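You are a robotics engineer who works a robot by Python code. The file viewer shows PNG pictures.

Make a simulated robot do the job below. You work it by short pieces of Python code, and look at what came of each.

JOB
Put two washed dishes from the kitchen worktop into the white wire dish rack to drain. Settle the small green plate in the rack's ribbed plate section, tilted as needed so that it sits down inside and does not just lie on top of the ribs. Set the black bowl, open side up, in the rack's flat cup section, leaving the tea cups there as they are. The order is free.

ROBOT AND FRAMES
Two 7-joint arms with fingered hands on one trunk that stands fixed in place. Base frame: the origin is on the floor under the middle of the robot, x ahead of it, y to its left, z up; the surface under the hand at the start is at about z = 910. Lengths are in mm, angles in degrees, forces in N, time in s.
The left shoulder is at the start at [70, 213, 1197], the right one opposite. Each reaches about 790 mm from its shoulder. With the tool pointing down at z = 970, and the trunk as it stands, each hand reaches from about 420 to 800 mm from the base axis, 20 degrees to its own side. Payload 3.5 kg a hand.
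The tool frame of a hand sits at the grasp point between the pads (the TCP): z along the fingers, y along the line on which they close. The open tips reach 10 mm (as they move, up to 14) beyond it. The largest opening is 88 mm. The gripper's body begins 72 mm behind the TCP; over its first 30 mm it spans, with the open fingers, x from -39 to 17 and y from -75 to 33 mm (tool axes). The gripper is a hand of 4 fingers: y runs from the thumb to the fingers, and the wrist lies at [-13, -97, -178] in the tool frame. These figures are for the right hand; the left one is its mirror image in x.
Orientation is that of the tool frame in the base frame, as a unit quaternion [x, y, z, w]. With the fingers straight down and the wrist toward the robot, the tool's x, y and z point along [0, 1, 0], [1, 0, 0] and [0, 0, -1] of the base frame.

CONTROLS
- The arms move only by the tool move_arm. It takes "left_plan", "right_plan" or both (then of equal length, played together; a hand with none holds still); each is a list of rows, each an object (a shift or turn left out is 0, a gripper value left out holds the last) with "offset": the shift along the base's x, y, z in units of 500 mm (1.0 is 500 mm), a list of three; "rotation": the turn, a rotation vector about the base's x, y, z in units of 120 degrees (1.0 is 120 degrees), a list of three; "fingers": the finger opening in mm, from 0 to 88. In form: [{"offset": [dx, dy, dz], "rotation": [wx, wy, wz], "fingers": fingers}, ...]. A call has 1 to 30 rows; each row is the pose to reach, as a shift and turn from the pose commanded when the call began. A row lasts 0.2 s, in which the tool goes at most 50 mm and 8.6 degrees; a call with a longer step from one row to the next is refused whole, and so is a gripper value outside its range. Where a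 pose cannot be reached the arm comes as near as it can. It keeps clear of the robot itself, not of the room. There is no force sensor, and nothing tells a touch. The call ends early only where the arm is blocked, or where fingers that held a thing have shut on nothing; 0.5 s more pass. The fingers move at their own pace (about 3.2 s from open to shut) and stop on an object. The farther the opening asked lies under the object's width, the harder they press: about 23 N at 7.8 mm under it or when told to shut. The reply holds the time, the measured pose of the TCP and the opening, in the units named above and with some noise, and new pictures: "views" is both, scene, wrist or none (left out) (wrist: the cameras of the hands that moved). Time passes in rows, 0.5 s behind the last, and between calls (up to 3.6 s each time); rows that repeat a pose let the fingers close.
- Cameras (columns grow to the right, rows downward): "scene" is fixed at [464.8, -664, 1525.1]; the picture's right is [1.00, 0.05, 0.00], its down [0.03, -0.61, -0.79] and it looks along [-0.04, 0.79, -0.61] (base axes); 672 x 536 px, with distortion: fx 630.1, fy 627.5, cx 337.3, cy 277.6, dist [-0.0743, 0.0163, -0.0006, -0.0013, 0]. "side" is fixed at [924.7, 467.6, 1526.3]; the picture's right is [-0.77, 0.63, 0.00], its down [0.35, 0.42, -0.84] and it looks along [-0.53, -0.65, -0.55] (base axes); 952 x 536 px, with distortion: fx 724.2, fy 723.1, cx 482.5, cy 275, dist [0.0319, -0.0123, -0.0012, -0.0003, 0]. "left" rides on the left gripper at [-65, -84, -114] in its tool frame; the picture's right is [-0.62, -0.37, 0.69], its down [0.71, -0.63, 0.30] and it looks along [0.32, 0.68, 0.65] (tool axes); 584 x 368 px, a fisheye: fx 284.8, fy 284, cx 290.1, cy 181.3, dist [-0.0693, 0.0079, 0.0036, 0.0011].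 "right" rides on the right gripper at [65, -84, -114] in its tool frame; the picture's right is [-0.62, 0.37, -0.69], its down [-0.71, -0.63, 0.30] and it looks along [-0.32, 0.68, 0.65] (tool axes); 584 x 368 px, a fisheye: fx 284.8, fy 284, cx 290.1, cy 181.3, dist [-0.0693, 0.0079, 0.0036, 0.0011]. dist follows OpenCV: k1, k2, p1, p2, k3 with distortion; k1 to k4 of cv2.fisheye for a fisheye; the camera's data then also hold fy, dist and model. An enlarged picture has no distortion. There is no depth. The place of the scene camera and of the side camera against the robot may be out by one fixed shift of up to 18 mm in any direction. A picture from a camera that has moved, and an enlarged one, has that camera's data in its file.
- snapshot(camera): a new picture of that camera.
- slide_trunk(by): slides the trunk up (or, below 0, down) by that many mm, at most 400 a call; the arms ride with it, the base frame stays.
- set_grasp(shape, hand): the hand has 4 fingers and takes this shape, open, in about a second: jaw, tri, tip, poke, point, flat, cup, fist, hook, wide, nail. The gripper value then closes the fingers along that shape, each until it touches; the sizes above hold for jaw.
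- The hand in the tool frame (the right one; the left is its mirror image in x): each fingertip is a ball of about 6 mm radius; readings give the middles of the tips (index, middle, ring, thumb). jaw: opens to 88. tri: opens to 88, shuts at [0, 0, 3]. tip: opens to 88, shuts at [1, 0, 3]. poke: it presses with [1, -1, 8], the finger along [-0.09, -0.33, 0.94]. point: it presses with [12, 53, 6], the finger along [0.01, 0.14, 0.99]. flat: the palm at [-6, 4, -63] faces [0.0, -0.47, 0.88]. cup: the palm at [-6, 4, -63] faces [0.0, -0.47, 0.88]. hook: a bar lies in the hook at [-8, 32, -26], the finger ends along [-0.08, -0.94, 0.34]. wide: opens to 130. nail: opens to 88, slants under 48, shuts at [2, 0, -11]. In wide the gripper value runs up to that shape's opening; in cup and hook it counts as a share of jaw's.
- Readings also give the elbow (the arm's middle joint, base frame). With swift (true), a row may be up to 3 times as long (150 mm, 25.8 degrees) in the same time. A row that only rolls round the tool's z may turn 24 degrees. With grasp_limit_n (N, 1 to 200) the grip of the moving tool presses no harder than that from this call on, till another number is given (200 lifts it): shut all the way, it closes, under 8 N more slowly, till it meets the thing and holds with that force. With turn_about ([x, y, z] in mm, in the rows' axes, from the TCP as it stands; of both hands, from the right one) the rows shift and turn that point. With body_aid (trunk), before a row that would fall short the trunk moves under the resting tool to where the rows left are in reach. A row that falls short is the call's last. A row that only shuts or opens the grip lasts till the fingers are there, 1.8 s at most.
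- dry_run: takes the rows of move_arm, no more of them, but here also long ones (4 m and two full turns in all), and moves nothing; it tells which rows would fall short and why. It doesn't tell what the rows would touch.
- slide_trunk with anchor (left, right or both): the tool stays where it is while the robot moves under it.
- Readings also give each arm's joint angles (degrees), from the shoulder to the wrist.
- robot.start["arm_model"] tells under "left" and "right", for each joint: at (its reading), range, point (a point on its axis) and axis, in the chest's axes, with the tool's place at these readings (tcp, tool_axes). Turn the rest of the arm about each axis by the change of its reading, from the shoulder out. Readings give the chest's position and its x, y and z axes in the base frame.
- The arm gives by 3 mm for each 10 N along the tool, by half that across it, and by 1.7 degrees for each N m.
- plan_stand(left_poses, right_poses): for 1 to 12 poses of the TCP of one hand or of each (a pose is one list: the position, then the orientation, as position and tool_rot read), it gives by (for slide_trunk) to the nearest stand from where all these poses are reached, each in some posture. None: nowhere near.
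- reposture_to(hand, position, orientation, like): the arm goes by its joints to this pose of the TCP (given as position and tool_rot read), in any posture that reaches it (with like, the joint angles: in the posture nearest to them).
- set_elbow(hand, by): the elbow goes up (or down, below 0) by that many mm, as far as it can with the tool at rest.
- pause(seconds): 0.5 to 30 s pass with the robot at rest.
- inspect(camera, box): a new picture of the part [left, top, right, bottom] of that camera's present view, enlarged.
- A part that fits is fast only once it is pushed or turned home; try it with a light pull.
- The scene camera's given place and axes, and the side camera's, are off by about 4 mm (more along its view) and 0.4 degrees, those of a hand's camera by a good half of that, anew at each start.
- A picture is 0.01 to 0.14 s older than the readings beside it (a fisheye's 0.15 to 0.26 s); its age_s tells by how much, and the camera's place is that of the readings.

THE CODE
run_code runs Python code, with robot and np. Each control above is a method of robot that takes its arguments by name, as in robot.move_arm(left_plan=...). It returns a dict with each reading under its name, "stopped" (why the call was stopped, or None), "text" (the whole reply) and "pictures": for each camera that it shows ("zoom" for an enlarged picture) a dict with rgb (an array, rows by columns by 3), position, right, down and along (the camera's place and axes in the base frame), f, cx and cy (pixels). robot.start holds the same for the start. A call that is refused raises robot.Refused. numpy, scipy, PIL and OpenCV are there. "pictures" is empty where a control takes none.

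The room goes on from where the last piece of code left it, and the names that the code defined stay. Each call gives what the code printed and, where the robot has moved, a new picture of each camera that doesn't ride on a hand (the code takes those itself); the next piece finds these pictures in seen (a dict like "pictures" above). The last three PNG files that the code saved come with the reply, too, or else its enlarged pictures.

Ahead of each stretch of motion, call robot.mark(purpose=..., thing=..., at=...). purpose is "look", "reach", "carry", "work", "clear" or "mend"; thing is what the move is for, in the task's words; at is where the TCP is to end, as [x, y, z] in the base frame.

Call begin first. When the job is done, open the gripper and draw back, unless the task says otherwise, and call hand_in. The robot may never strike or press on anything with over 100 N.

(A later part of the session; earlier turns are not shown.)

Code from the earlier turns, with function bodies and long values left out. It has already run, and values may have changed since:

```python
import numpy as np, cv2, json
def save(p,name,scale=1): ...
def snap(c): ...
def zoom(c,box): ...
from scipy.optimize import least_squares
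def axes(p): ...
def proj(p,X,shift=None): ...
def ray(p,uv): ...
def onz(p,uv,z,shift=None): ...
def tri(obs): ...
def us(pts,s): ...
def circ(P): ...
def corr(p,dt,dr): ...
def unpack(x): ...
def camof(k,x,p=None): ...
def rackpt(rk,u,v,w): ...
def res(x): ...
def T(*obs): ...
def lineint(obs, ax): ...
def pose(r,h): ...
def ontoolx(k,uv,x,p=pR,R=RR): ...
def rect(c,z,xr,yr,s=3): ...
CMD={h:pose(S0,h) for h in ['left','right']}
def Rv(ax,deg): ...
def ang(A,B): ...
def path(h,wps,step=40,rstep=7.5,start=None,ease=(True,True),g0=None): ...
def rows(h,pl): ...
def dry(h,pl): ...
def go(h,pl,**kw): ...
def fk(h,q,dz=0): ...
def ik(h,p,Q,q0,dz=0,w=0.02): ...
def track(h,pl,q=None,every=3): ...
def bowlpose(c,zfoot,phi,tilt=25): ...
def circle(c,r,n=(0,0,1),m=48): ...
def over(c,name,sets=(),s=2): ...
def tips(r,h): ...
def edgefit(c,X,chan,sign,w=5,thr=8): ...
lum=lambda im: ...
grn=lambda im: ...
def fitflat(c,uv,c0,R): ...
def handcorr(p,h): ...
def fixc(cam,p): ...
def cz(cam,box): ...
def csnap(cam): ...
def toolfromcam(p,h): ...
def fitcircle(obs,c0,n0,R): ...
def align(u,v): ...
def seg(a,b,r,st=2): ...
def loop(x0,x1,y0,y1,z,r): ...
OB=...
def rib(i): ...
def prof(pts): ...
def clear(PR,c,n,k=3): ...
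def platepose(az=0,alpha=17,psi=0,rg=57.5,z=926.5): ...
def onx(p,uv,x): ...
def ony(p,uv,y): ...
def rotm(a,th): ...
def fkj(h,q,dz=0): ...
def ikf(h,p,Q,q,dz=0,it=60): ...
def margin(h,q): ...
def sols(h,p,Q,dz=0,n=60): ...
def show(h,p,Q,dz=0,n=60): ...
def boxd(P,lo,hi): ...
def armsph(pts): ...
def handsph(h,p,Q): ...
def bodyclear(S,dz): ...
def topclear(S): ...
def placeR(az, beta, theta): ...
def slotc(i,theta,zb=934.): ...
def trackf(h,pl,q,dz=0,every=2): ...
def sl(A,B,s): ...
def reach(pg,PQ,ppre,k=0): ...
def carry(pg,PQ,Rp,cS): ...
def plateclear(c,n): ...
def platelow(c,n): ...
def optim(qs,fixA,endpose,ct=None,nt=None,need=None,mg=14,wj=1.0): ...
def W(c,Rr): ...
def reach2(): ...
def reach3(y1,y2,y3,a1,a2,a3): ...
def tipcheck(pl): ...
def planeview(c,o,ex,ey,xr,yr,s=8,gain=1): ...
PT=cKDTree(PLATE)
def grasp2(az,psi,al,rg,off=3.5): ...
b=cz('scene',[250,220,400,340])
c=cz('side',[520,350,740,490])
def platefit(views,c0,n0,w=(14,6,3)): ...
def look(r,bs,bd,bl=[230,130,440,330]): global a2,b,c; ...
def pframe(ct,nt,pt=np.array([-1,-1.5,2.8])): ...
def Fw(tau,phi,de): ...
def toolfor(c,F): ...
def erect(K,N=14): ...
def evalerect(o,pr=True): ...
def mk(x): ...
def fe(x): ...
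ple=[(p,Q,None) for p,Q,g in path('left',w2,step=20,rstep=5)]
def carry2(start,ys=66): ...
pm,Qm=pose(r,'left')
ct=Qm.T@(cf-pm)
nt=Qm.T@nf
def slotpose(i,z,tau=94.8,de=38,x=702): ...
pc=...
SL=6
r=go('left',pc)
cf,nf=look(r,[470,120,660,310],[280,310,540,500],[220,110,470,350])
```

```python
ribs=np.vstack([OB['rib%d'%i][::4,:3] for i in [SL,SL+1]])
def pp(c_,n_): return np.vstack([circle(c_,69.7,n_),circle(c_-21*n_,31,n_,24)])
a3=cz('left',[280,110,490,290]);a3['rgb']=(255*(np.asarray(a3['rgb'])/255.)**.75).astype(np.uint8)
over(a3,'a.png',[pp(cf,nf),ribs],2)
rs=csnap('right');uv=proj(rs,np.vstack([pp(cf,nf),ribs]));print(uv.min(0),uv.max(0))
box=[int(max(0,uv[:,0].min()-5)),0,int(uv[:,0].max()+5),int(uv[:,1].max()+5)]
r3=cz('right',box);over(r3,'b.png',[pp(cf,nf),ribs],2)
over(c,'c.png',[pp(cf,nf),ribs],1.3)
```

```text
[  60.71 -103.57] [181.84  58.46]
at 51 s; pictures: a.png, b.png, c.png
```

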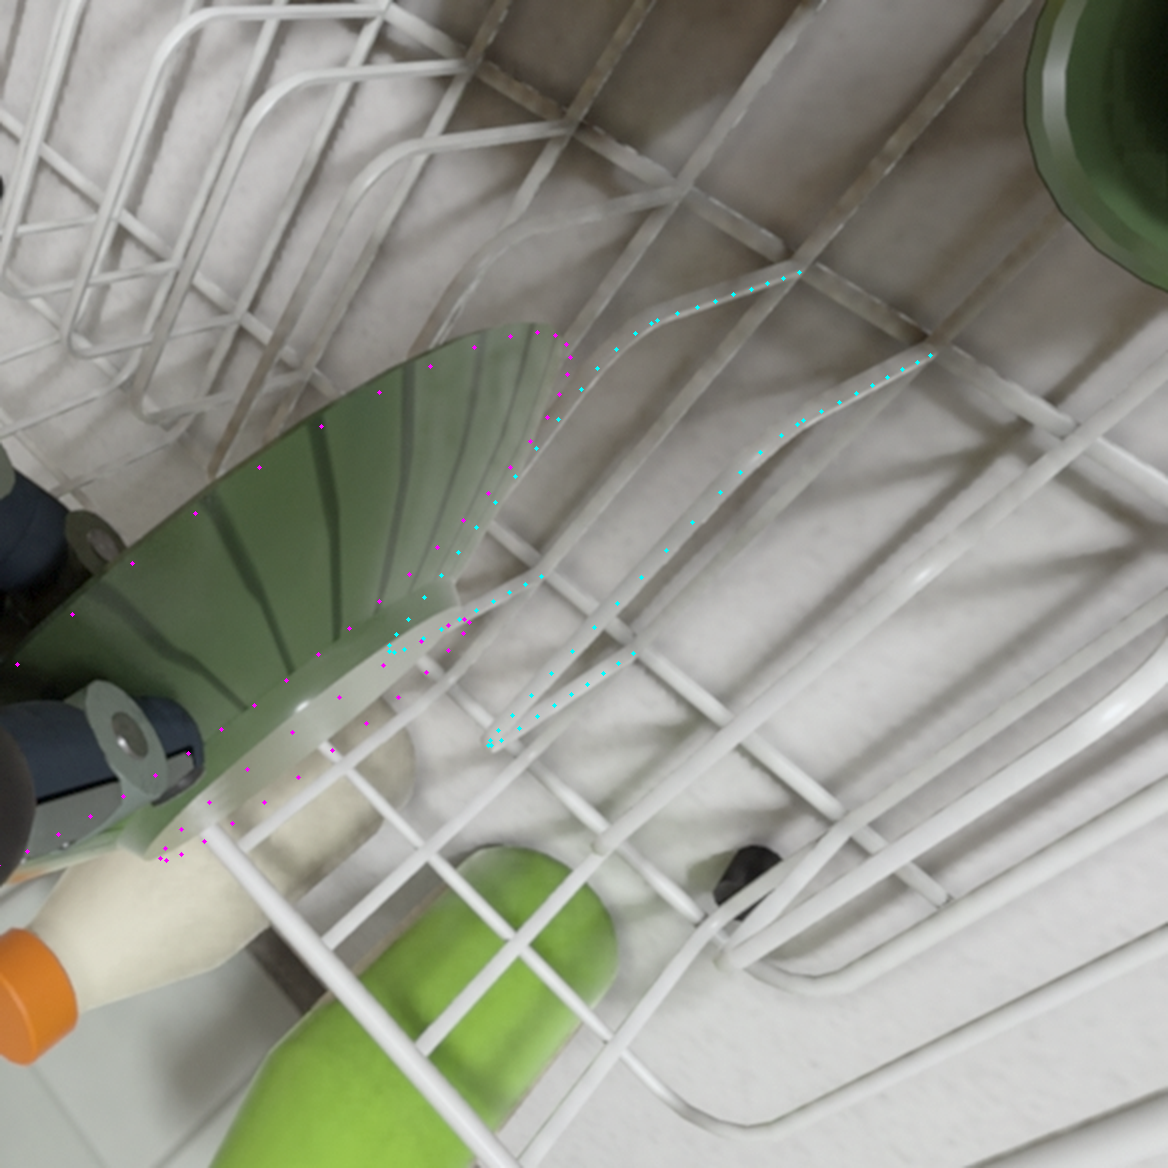

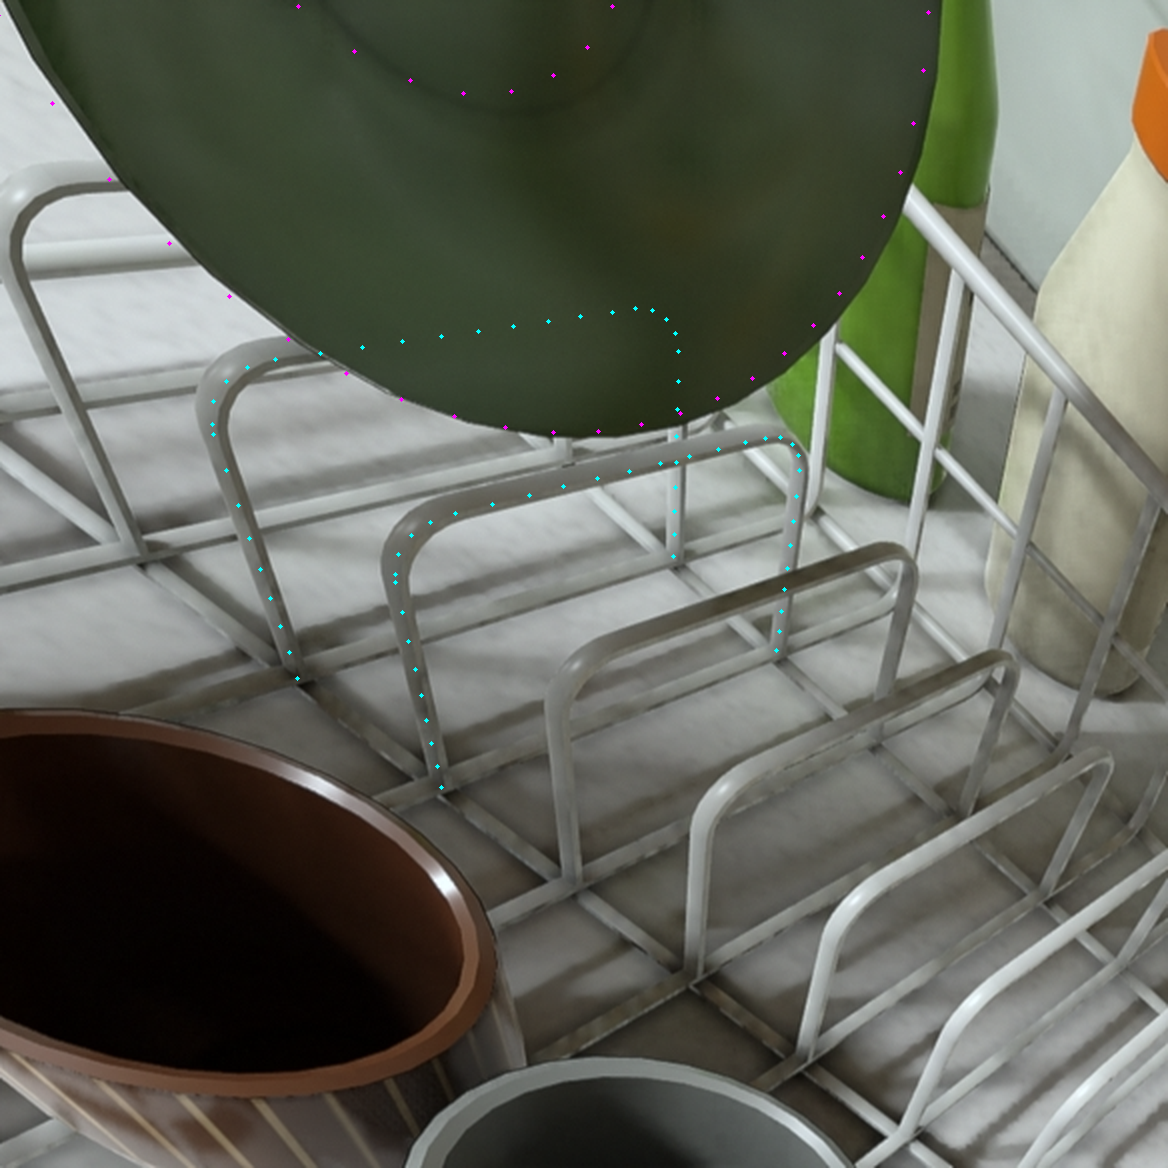

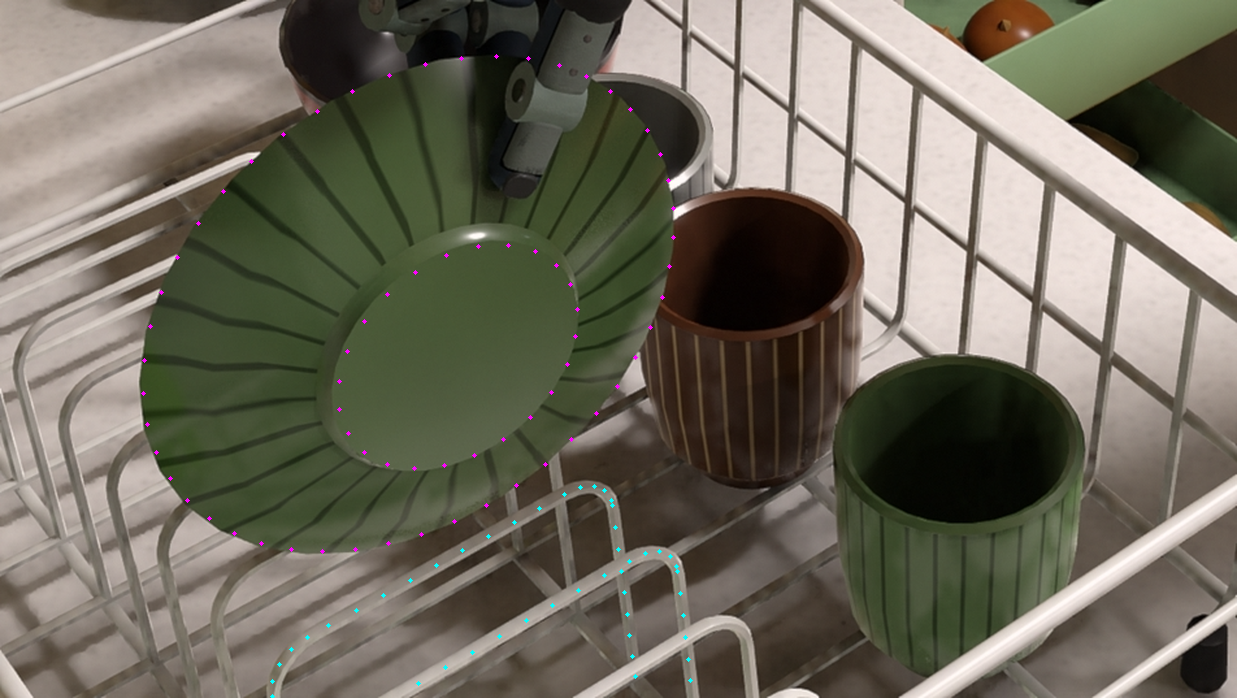

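```python
def fitmulti(obs,c0,n0):
    n0=np.array(n0,float);e1=np.cross(n0,[0,0,1]);e1/=np.linalg.norm(e1);e2=np.cross(n0,e1)
    D=[(np.array(c['position']),ray(c,uv),R,h,w/np.sqrt(len(uv))) for c,uv,R,h,w in obs]
    def N(x): n=n0+x[3]*e1+x[4]*e2;return n/np.linalg.norm(n)
    def parts(x):
        out=[]
        for o,d,R,h,w in D:
            X=circle(x[:3]+h*N(x),R,N(x),m=360);Tn=np.roll(X,-1,0)-np.roll(X,1,0)
            V=X-o;i=((V**2).sum(1)[None]-(d@V.T)**2).argmin(1);m=np.cross(d,Tn[i]);m/=np.linalg.norm(m,axis=1,keepdims=True);out.append((V[i]*m).sum(1))
        return out
    s=least_squares(lambda x:np.concatenate([np.tanh(p/2)*2*d[4] for p,d in zip(parts(x),D)]),np.r_[c0,0,0],x_scale=[1,1,1,.02,.02])
    return s.x[:3],N(s.x),[round(float(np.sqrt(np.mean(p**2))),2) for p in parts(s.x)]
obs=[(b,edgefit(b,circle(cf,69.7,nf,120),grn,-1,w=4,thr=2.5),69.8,0,1),(c,edgefit(c,circle(cf,69.7,nf,120),grn,-1,w=4,thr=2.5),69.8,-1,1),
(a3,us([(30,628),(130,548),(220,479),(320,413),(400,367),(470,337),(530,322),(555,328)],2),69.7,0,1),
(a3,us([(160,845),(200,795),(300,715),(380,652),(440,612),(420,662),(330,737),(230,812)],2),31.7,-21,.7),
(r3,us([(5,0),(35,65),(110,168),(190,257),(290,338),(400,398),(500,427),(600,438),(690,425),(770,387),(840,320),(890,235),(920,160),(940,60)],2),69.8,0,1),
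(c,us([(332,400),(345,340),(385,283),(440,248),(500,238),(550,255),(576,295),(572,350),(540,405),(490,450),(420,471),(365,460)],1.3),31.7,-21,.7)]
cg,ng,e=fitmulti(obs,cf,nf);print(cg,ng.round(3).tolist(),e)
pm,Qm=pose(r,'left')
# plate relative to the commanded pose
pc_,Qc_=CMD['left'];ctc=Qc_.T@(cg-pc_);ntc=Qc_.T@ng;ct=Qm.T@(cg-pm);nt=Qm.T@ng
def nrm(tau): return Fw(tau,-90,0)[:,2]
def cmdfor(c_,tau):
    Q=align(Qc_@ntc,nrm(tau))@Qc_;return np.array(c_)-Q@ctc,Q
def ribclear(c_,n_):
    o=[]
    for i in [SL,SL+1]:
        X=OB['rib%d'%i];V=X[:,:3]-c_;h=V@n_;o.append(round(float((PT.query(np.c_[np.sqrt(np.maximum((V**2).sum(1)-h*h,0)),h])[0]-X[:,3]).min()),1))
    return o
for z in [1085,1075,1065,1055,1045,1035,1025,1015,1004]:
    ys=np.arange(24,48,.25);y0=-144.3+30.11*SL-6.33+4.4-(z-1007.4)*.084;ys=np.arange(y0-2,y0+12,.25)
    k=np.argmax([min(ribclear(np.array([702,y,z]),nrm(95.5))) for y in ys]);print(z,round(y0,1),ys[k].round(1),ribclear(np.array([702,ys[k],z]),nrm(95.5)))
```

```text
[ 697.01   24.88 1088.12] [-0.106, -0.993, -0.045] [0.84, 0.51, 0.36, 0.56, 0.83, 0.67]
1085 27.9 37.9 [14.9, 14.8]
1075 28.8 37.3 [11.4, 11.6]
1065 29.6 36.1 [9.3, 9.1]
1055 30.4 34.9 [7.2, 7.0]
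1045 31.3 34.0 [5.4, 5.6]
1035 32.1 32.1 [2.6, 2.5]
1025 33.0 33.0 [2.7, 2.6]
1015 33.8 33.8 [2.7, 2.7]
1004 34.7 34.7 [2.7, 2.8]
at 51 s; pictures: none, as the robot has not moved
```

```python
w=[cmdfor((701.3,32.3,1079),95.5),cmdfor((701.5,33,1049),95.5)]
pl=[(p,Q,None) for p,Q,g in path('left',w,step=13,rstep=3.5)];print(len(pl),[ribclear(p+Q@ctc,Q@ntc) for p,Q,g in pl])
r=go('left',pl)
def look4(r,bs,bd,c0=None,n0=None):
    global a3,b,c,r3
    p,Q=pose(r,'left');cb=p+Q@ct if c0 is None else c0;nb=Q@nt if n0 is None else n0
    a3=cz('left',[270,110,500,320]);a3['rgb']=(255*(np.asarray(a3['rgb'])/255.)**.75).astype(np.uint8)
    b=cz('scene',bs);c=cz('side',bd);r3=cz('right',box)
    c1,n1,e,k=platefit([b,c,r3],cb,nb);print('pred',cb,nb.round(3).tolist(),'fit',c1,n1.round(3).tolist(),round(e,2),k,'low',round(platelow(c1,n1),1),'ribs',ribclear(c1,n1),'\n in tool',Q.T@(c1-p),'was',ct)
    sets=[pp(cb,nb),ribs,pp(c1,n1)]
    over(a3,'a.png',sets,2);over(r3,'b.png',sets,1.8);over(c,'c.png',sets,1.3);return c1,n1
c1,n1=look4(r,[470,150,660,330],[280,350,540,536])
```

```text
7 [[8.9, 28.7], [8.1, 24.9], [7.3, 17.8], [6.1, 12.8], [5.4, 9.4], [4.9, 8.1], [4.7, 7.5]]
stopped None | pos [ 678.9   35.2 1090.4] err [ 1.2  0.5 -0.8] [-0.1  0.  -0.4] gap 0.0 
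 tips [[-6.9, 4.4, 4.1], [8.0, 3.5, 2.5], [20.8, -3.0, -55.2], [-0.3, -6.9, 1.8]] 
 joints [118.3, -5.2, 48.1, 46.3, 44.6, -32.3, -114.4] elbow [337.6, 165.8, 1320.5] chest [5.3, -0.3, 1198.3]
pred [ 704.63   31.81 1049.83] [-0.001, -0.996, -0.094] fit [ 704.24   33.46 1049.92] [0.009, -0.998, -0.061] 0.39 [53, 94, 23] low 980.4 ribs [3.2, 8.4] 
 in tool [ 2.62 21.9  42.4 ] was [ 2.92 23.5  41.94]
at 53 s; pictures: scene, side, a.png, b.png, c.png
```

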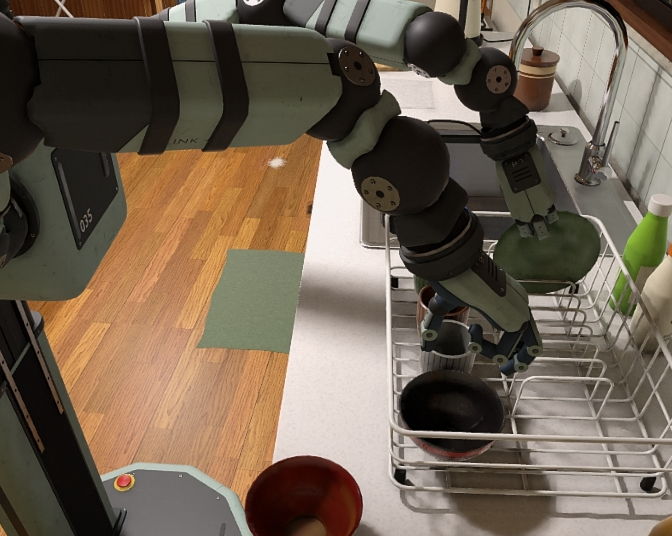

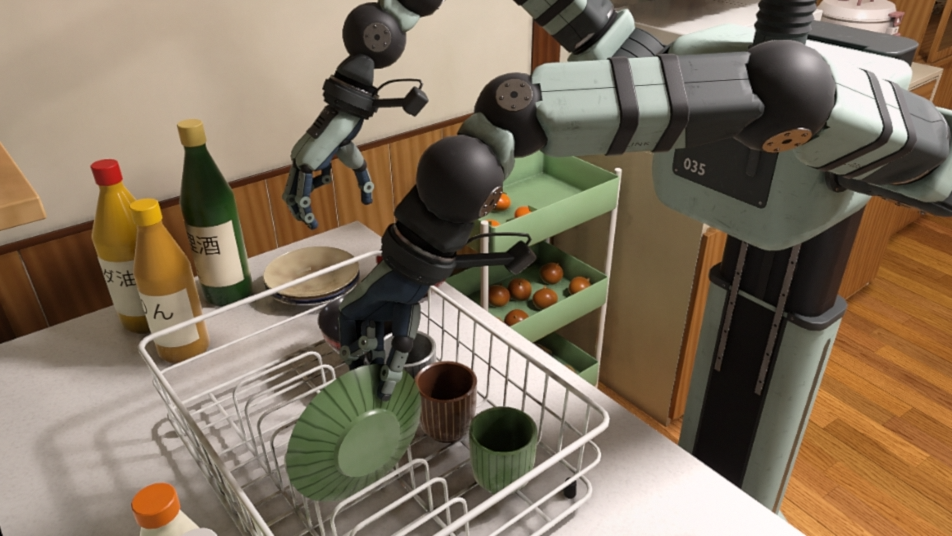

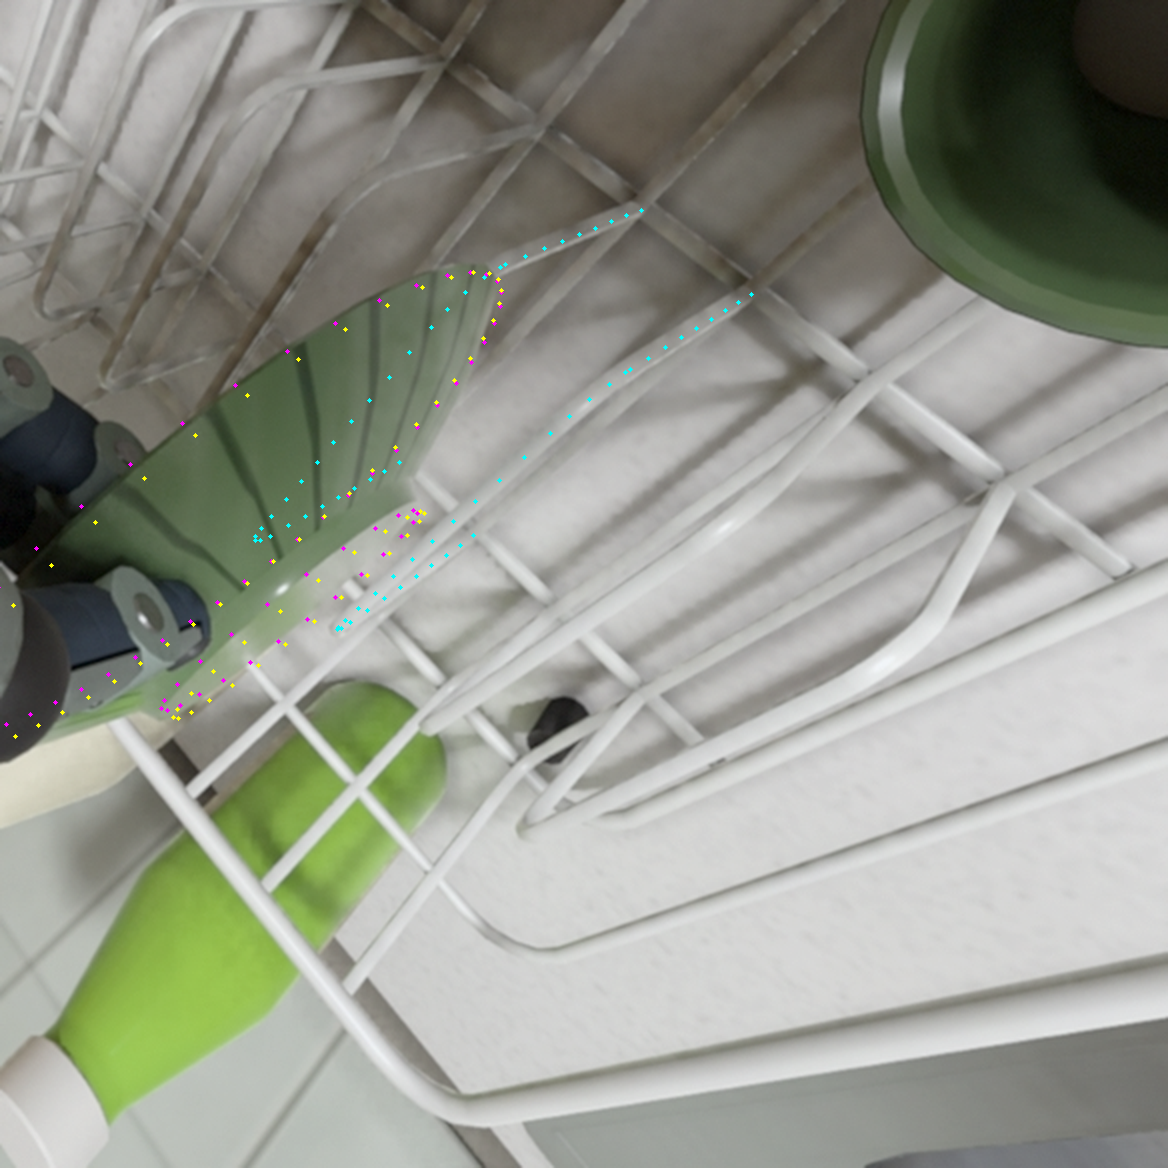

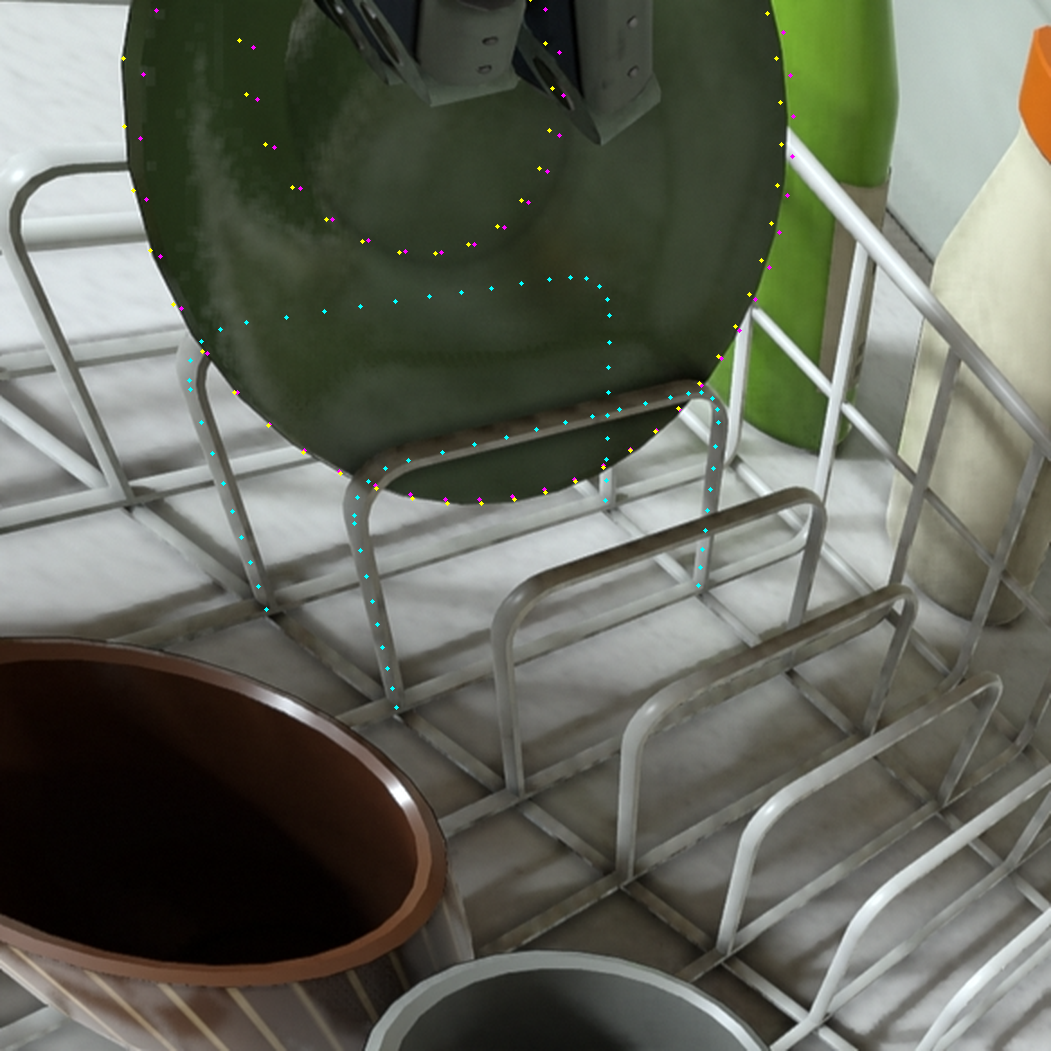

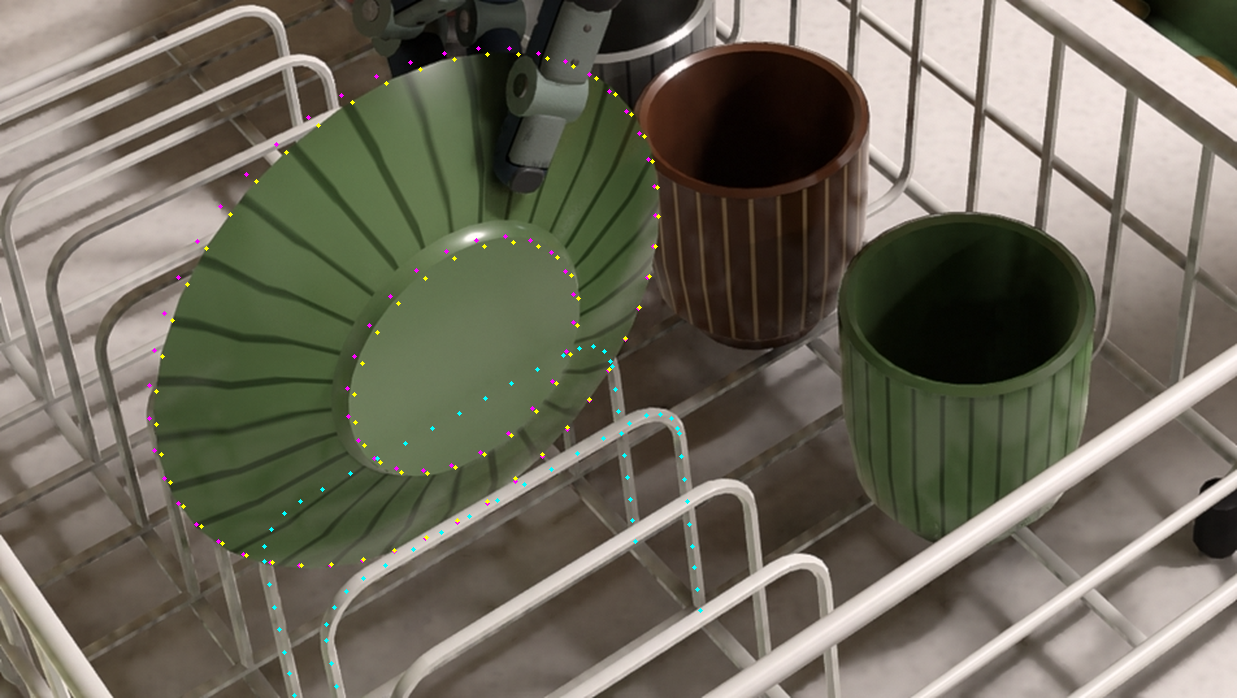

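```python
pm,Qm=pose(r,'left');cg=np.array([704.3,32.6,1049.9]);ng=np.array([0.004,-0.997,-0.07]);ng/=np.linalg.norm(ng);ct=Qm.T@(cg-pm);nt=Qm.T@ng
p0,Qc=CMD['left']
ds=[(-.3,-.1,-3),(-1,-.5,-10),(-1.5,0,-19),(-1.8,.7,-28),(-2,1.3,-36),(-2,1.8,-42),(-2,2,-45),(-2,2.1,-46.5)]
print([ribclear(cg+d,ng) for d in ds])
r=go('left',[(p0+np.array(d),Qc,None) for d in ds])
c1,n1=look4(r,[470,170,660,350],[280,370,540,536])
```

```text
[[2.6, 8.3], [1.7, 4.0], [1.5, 3.0], [1.4, 2.9], [1.3, 2.8], [1.3, 2.7], [1.2, 2.7], [1.2, 2.7]]
stopped None | pos [ 676.6   37.4 1044.3] err [ 0.9  0.6 -0.4] [-0.1  0.  -0.4] gap 0.0 
 tips [[-6.2, 3.7, 3.3], [6.2, 3.0, 3.3], [20.8, -3.0, -55.2], [-0.3, -6.9, 1.8]] 
 joints [113.8, -2.4, 51.4, 50.8, 44.3, -24.1, -115.3] elbow [348.5, 177.3, 1304.7] chest [5.2, -0.3, 1198.4]
pred [ 702.    34.8 1003.8] [0.004, -0.998, -0.07] fit [ 701.91   35.69 1003.87] [0.004, -0.997, -0.072] 0.24 [36, 74, 9] low 934.4 ribs [2.4, 1.7] 
 in tool [ 2.62 21.84 42.35] was [ 2.66 22.7  42.07]
at 55 s; pictures: scene, side, a.png, b.png, c.png
```

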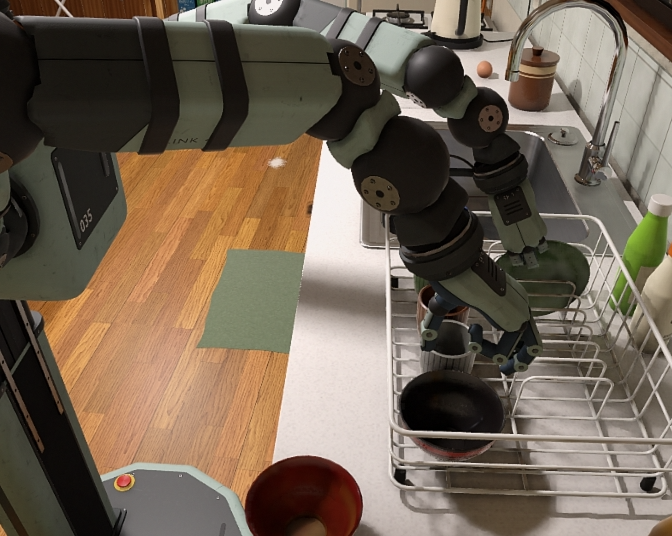

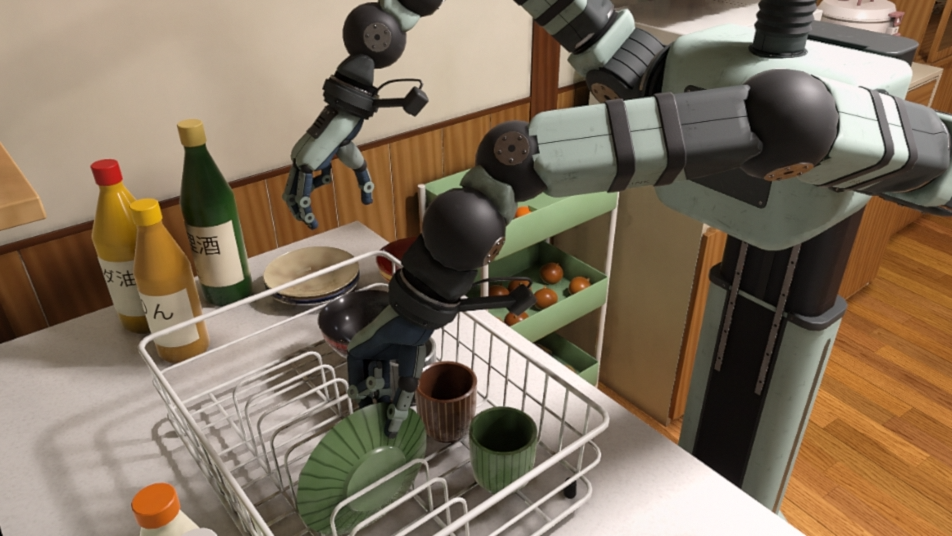

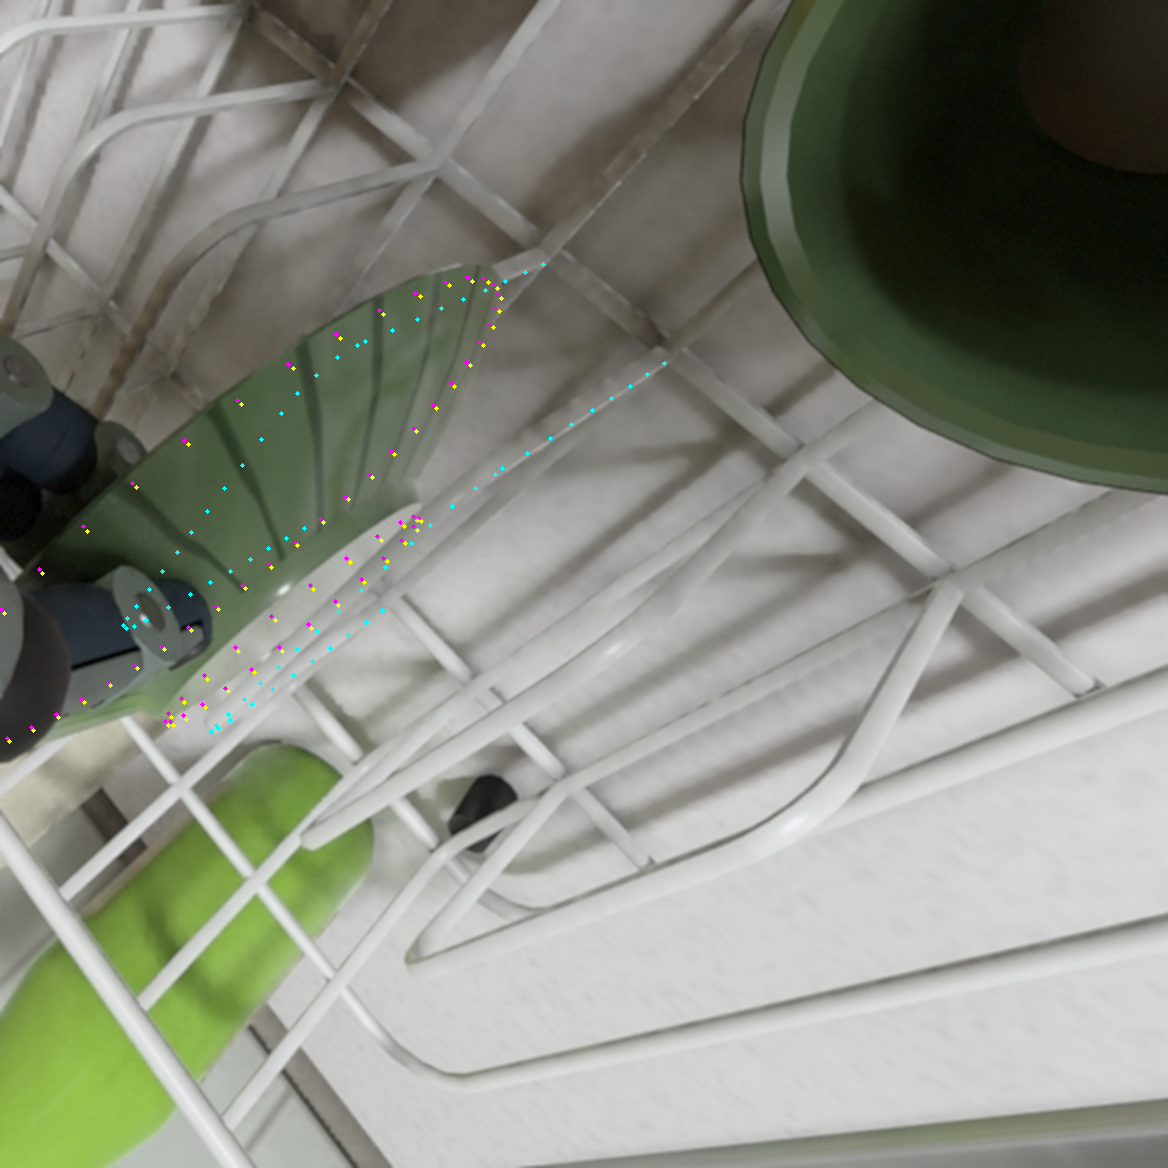

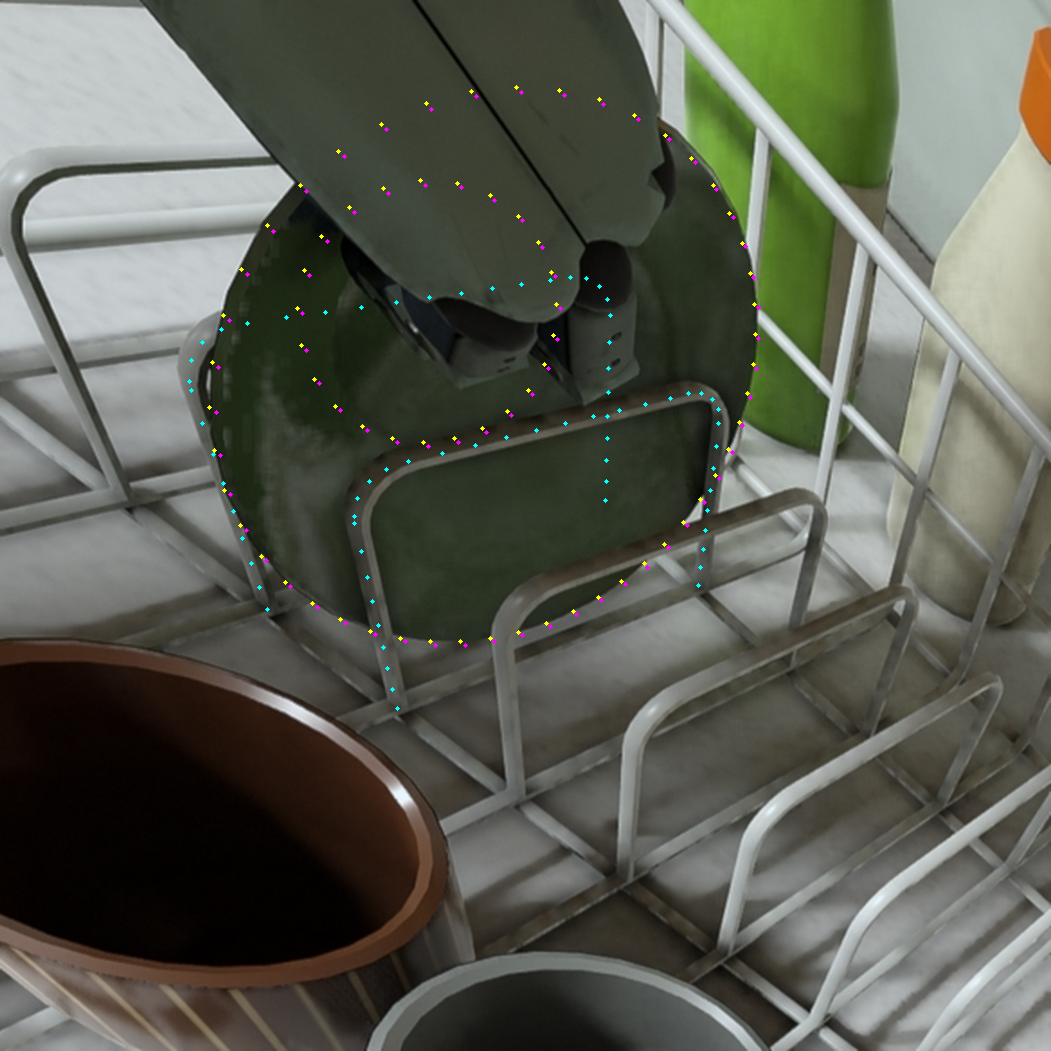

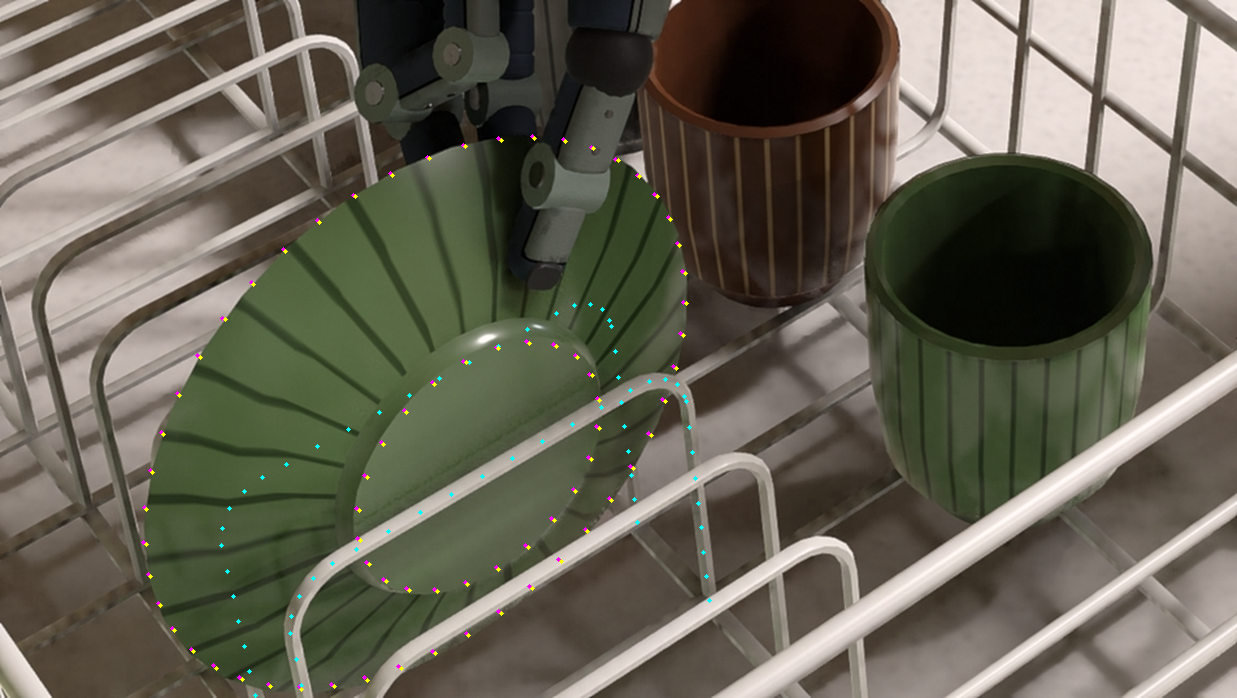

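```python
aref=a3
def inhand(aref,anew):
    g0=cv2.cvtColor(aref['rgb'],cv2.COLOR_RGB2GRAY).astype(np.float32);g1=cv2.cvtColor(anew['rgb'],cv2.COLOR_RGB2GRAY).astype(np.float32)
    o=[]
    for (u,v) in [(230,520),(320,440),(400,370),(290,575),(145,615)]:
        u//=2;v//=2;t=cv2.resize(g0[v-20:v+20,u-20:u+20],None,fx=4,fy=4);s=cv2.resize(g1[v-40:v+40,u-40:u+40],None,fx=4,fy=4)
        m=cv2.matchTemplate(s,t,cv2.TM_CCOEFF_NORMED);_,mx,_,l=cv2.minMaxLoc(m);o.append(((l[0]-80)/4,(l[1]-80)/4,round(mx,2)))
    return o
p0,Qc=CMD['left']
r=go('left',[(p0+np.array(d),Qc,None) for d in [(0,.3,-1.5),(0,.7,-3.5),(0,1,-5),(0,1.2,-6)]])
c1,n1=look4(r,[470,170,660,350],[280,370,540,536]);print(inhand(aref,a3),a3['f'])
```

```text
stopped None | pos [ 676.3   37.5 1040.3] err [ 0.6 -0.5  1.6] [-0.1  0.  -0.5] gap 0.5 
 tips [[-6.5, 5.3, 3.6], [8.1, 2.5, 2.9], [20.8, -3.0, -55.2], [-0.3, -6.9, 1.8]] 
 joints [113.5, -1.9, 51.5, 51.7, 43.9, -23.2, -115.1] elbow [348.5, 182.6, 1302.6] chest [4.9, -0.2, 1198.4]
pred [701.68  34.87 999.79] [0.002, -0.998, -0.071] fit [702.04  37.44 999.76] [0.029, -0.997, -0.07] 0.26 [35, 74, 9] low 930.2 ribs [2.4, -0.5] 
 in tool [ 2.95 20.46 43.35] was [ 2.66 22.7  42.07]
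[(-3.25, 0.25, 0.97), (-4.75, -6.5, 0.88), (-4.75, 2.5, 0.96), (-2.25, 0.0, 0.98), (-0.75, 0.75, 0.99)] 486.3
at 56 s; pictures: scene, side, a.png, b.png, c.png
```

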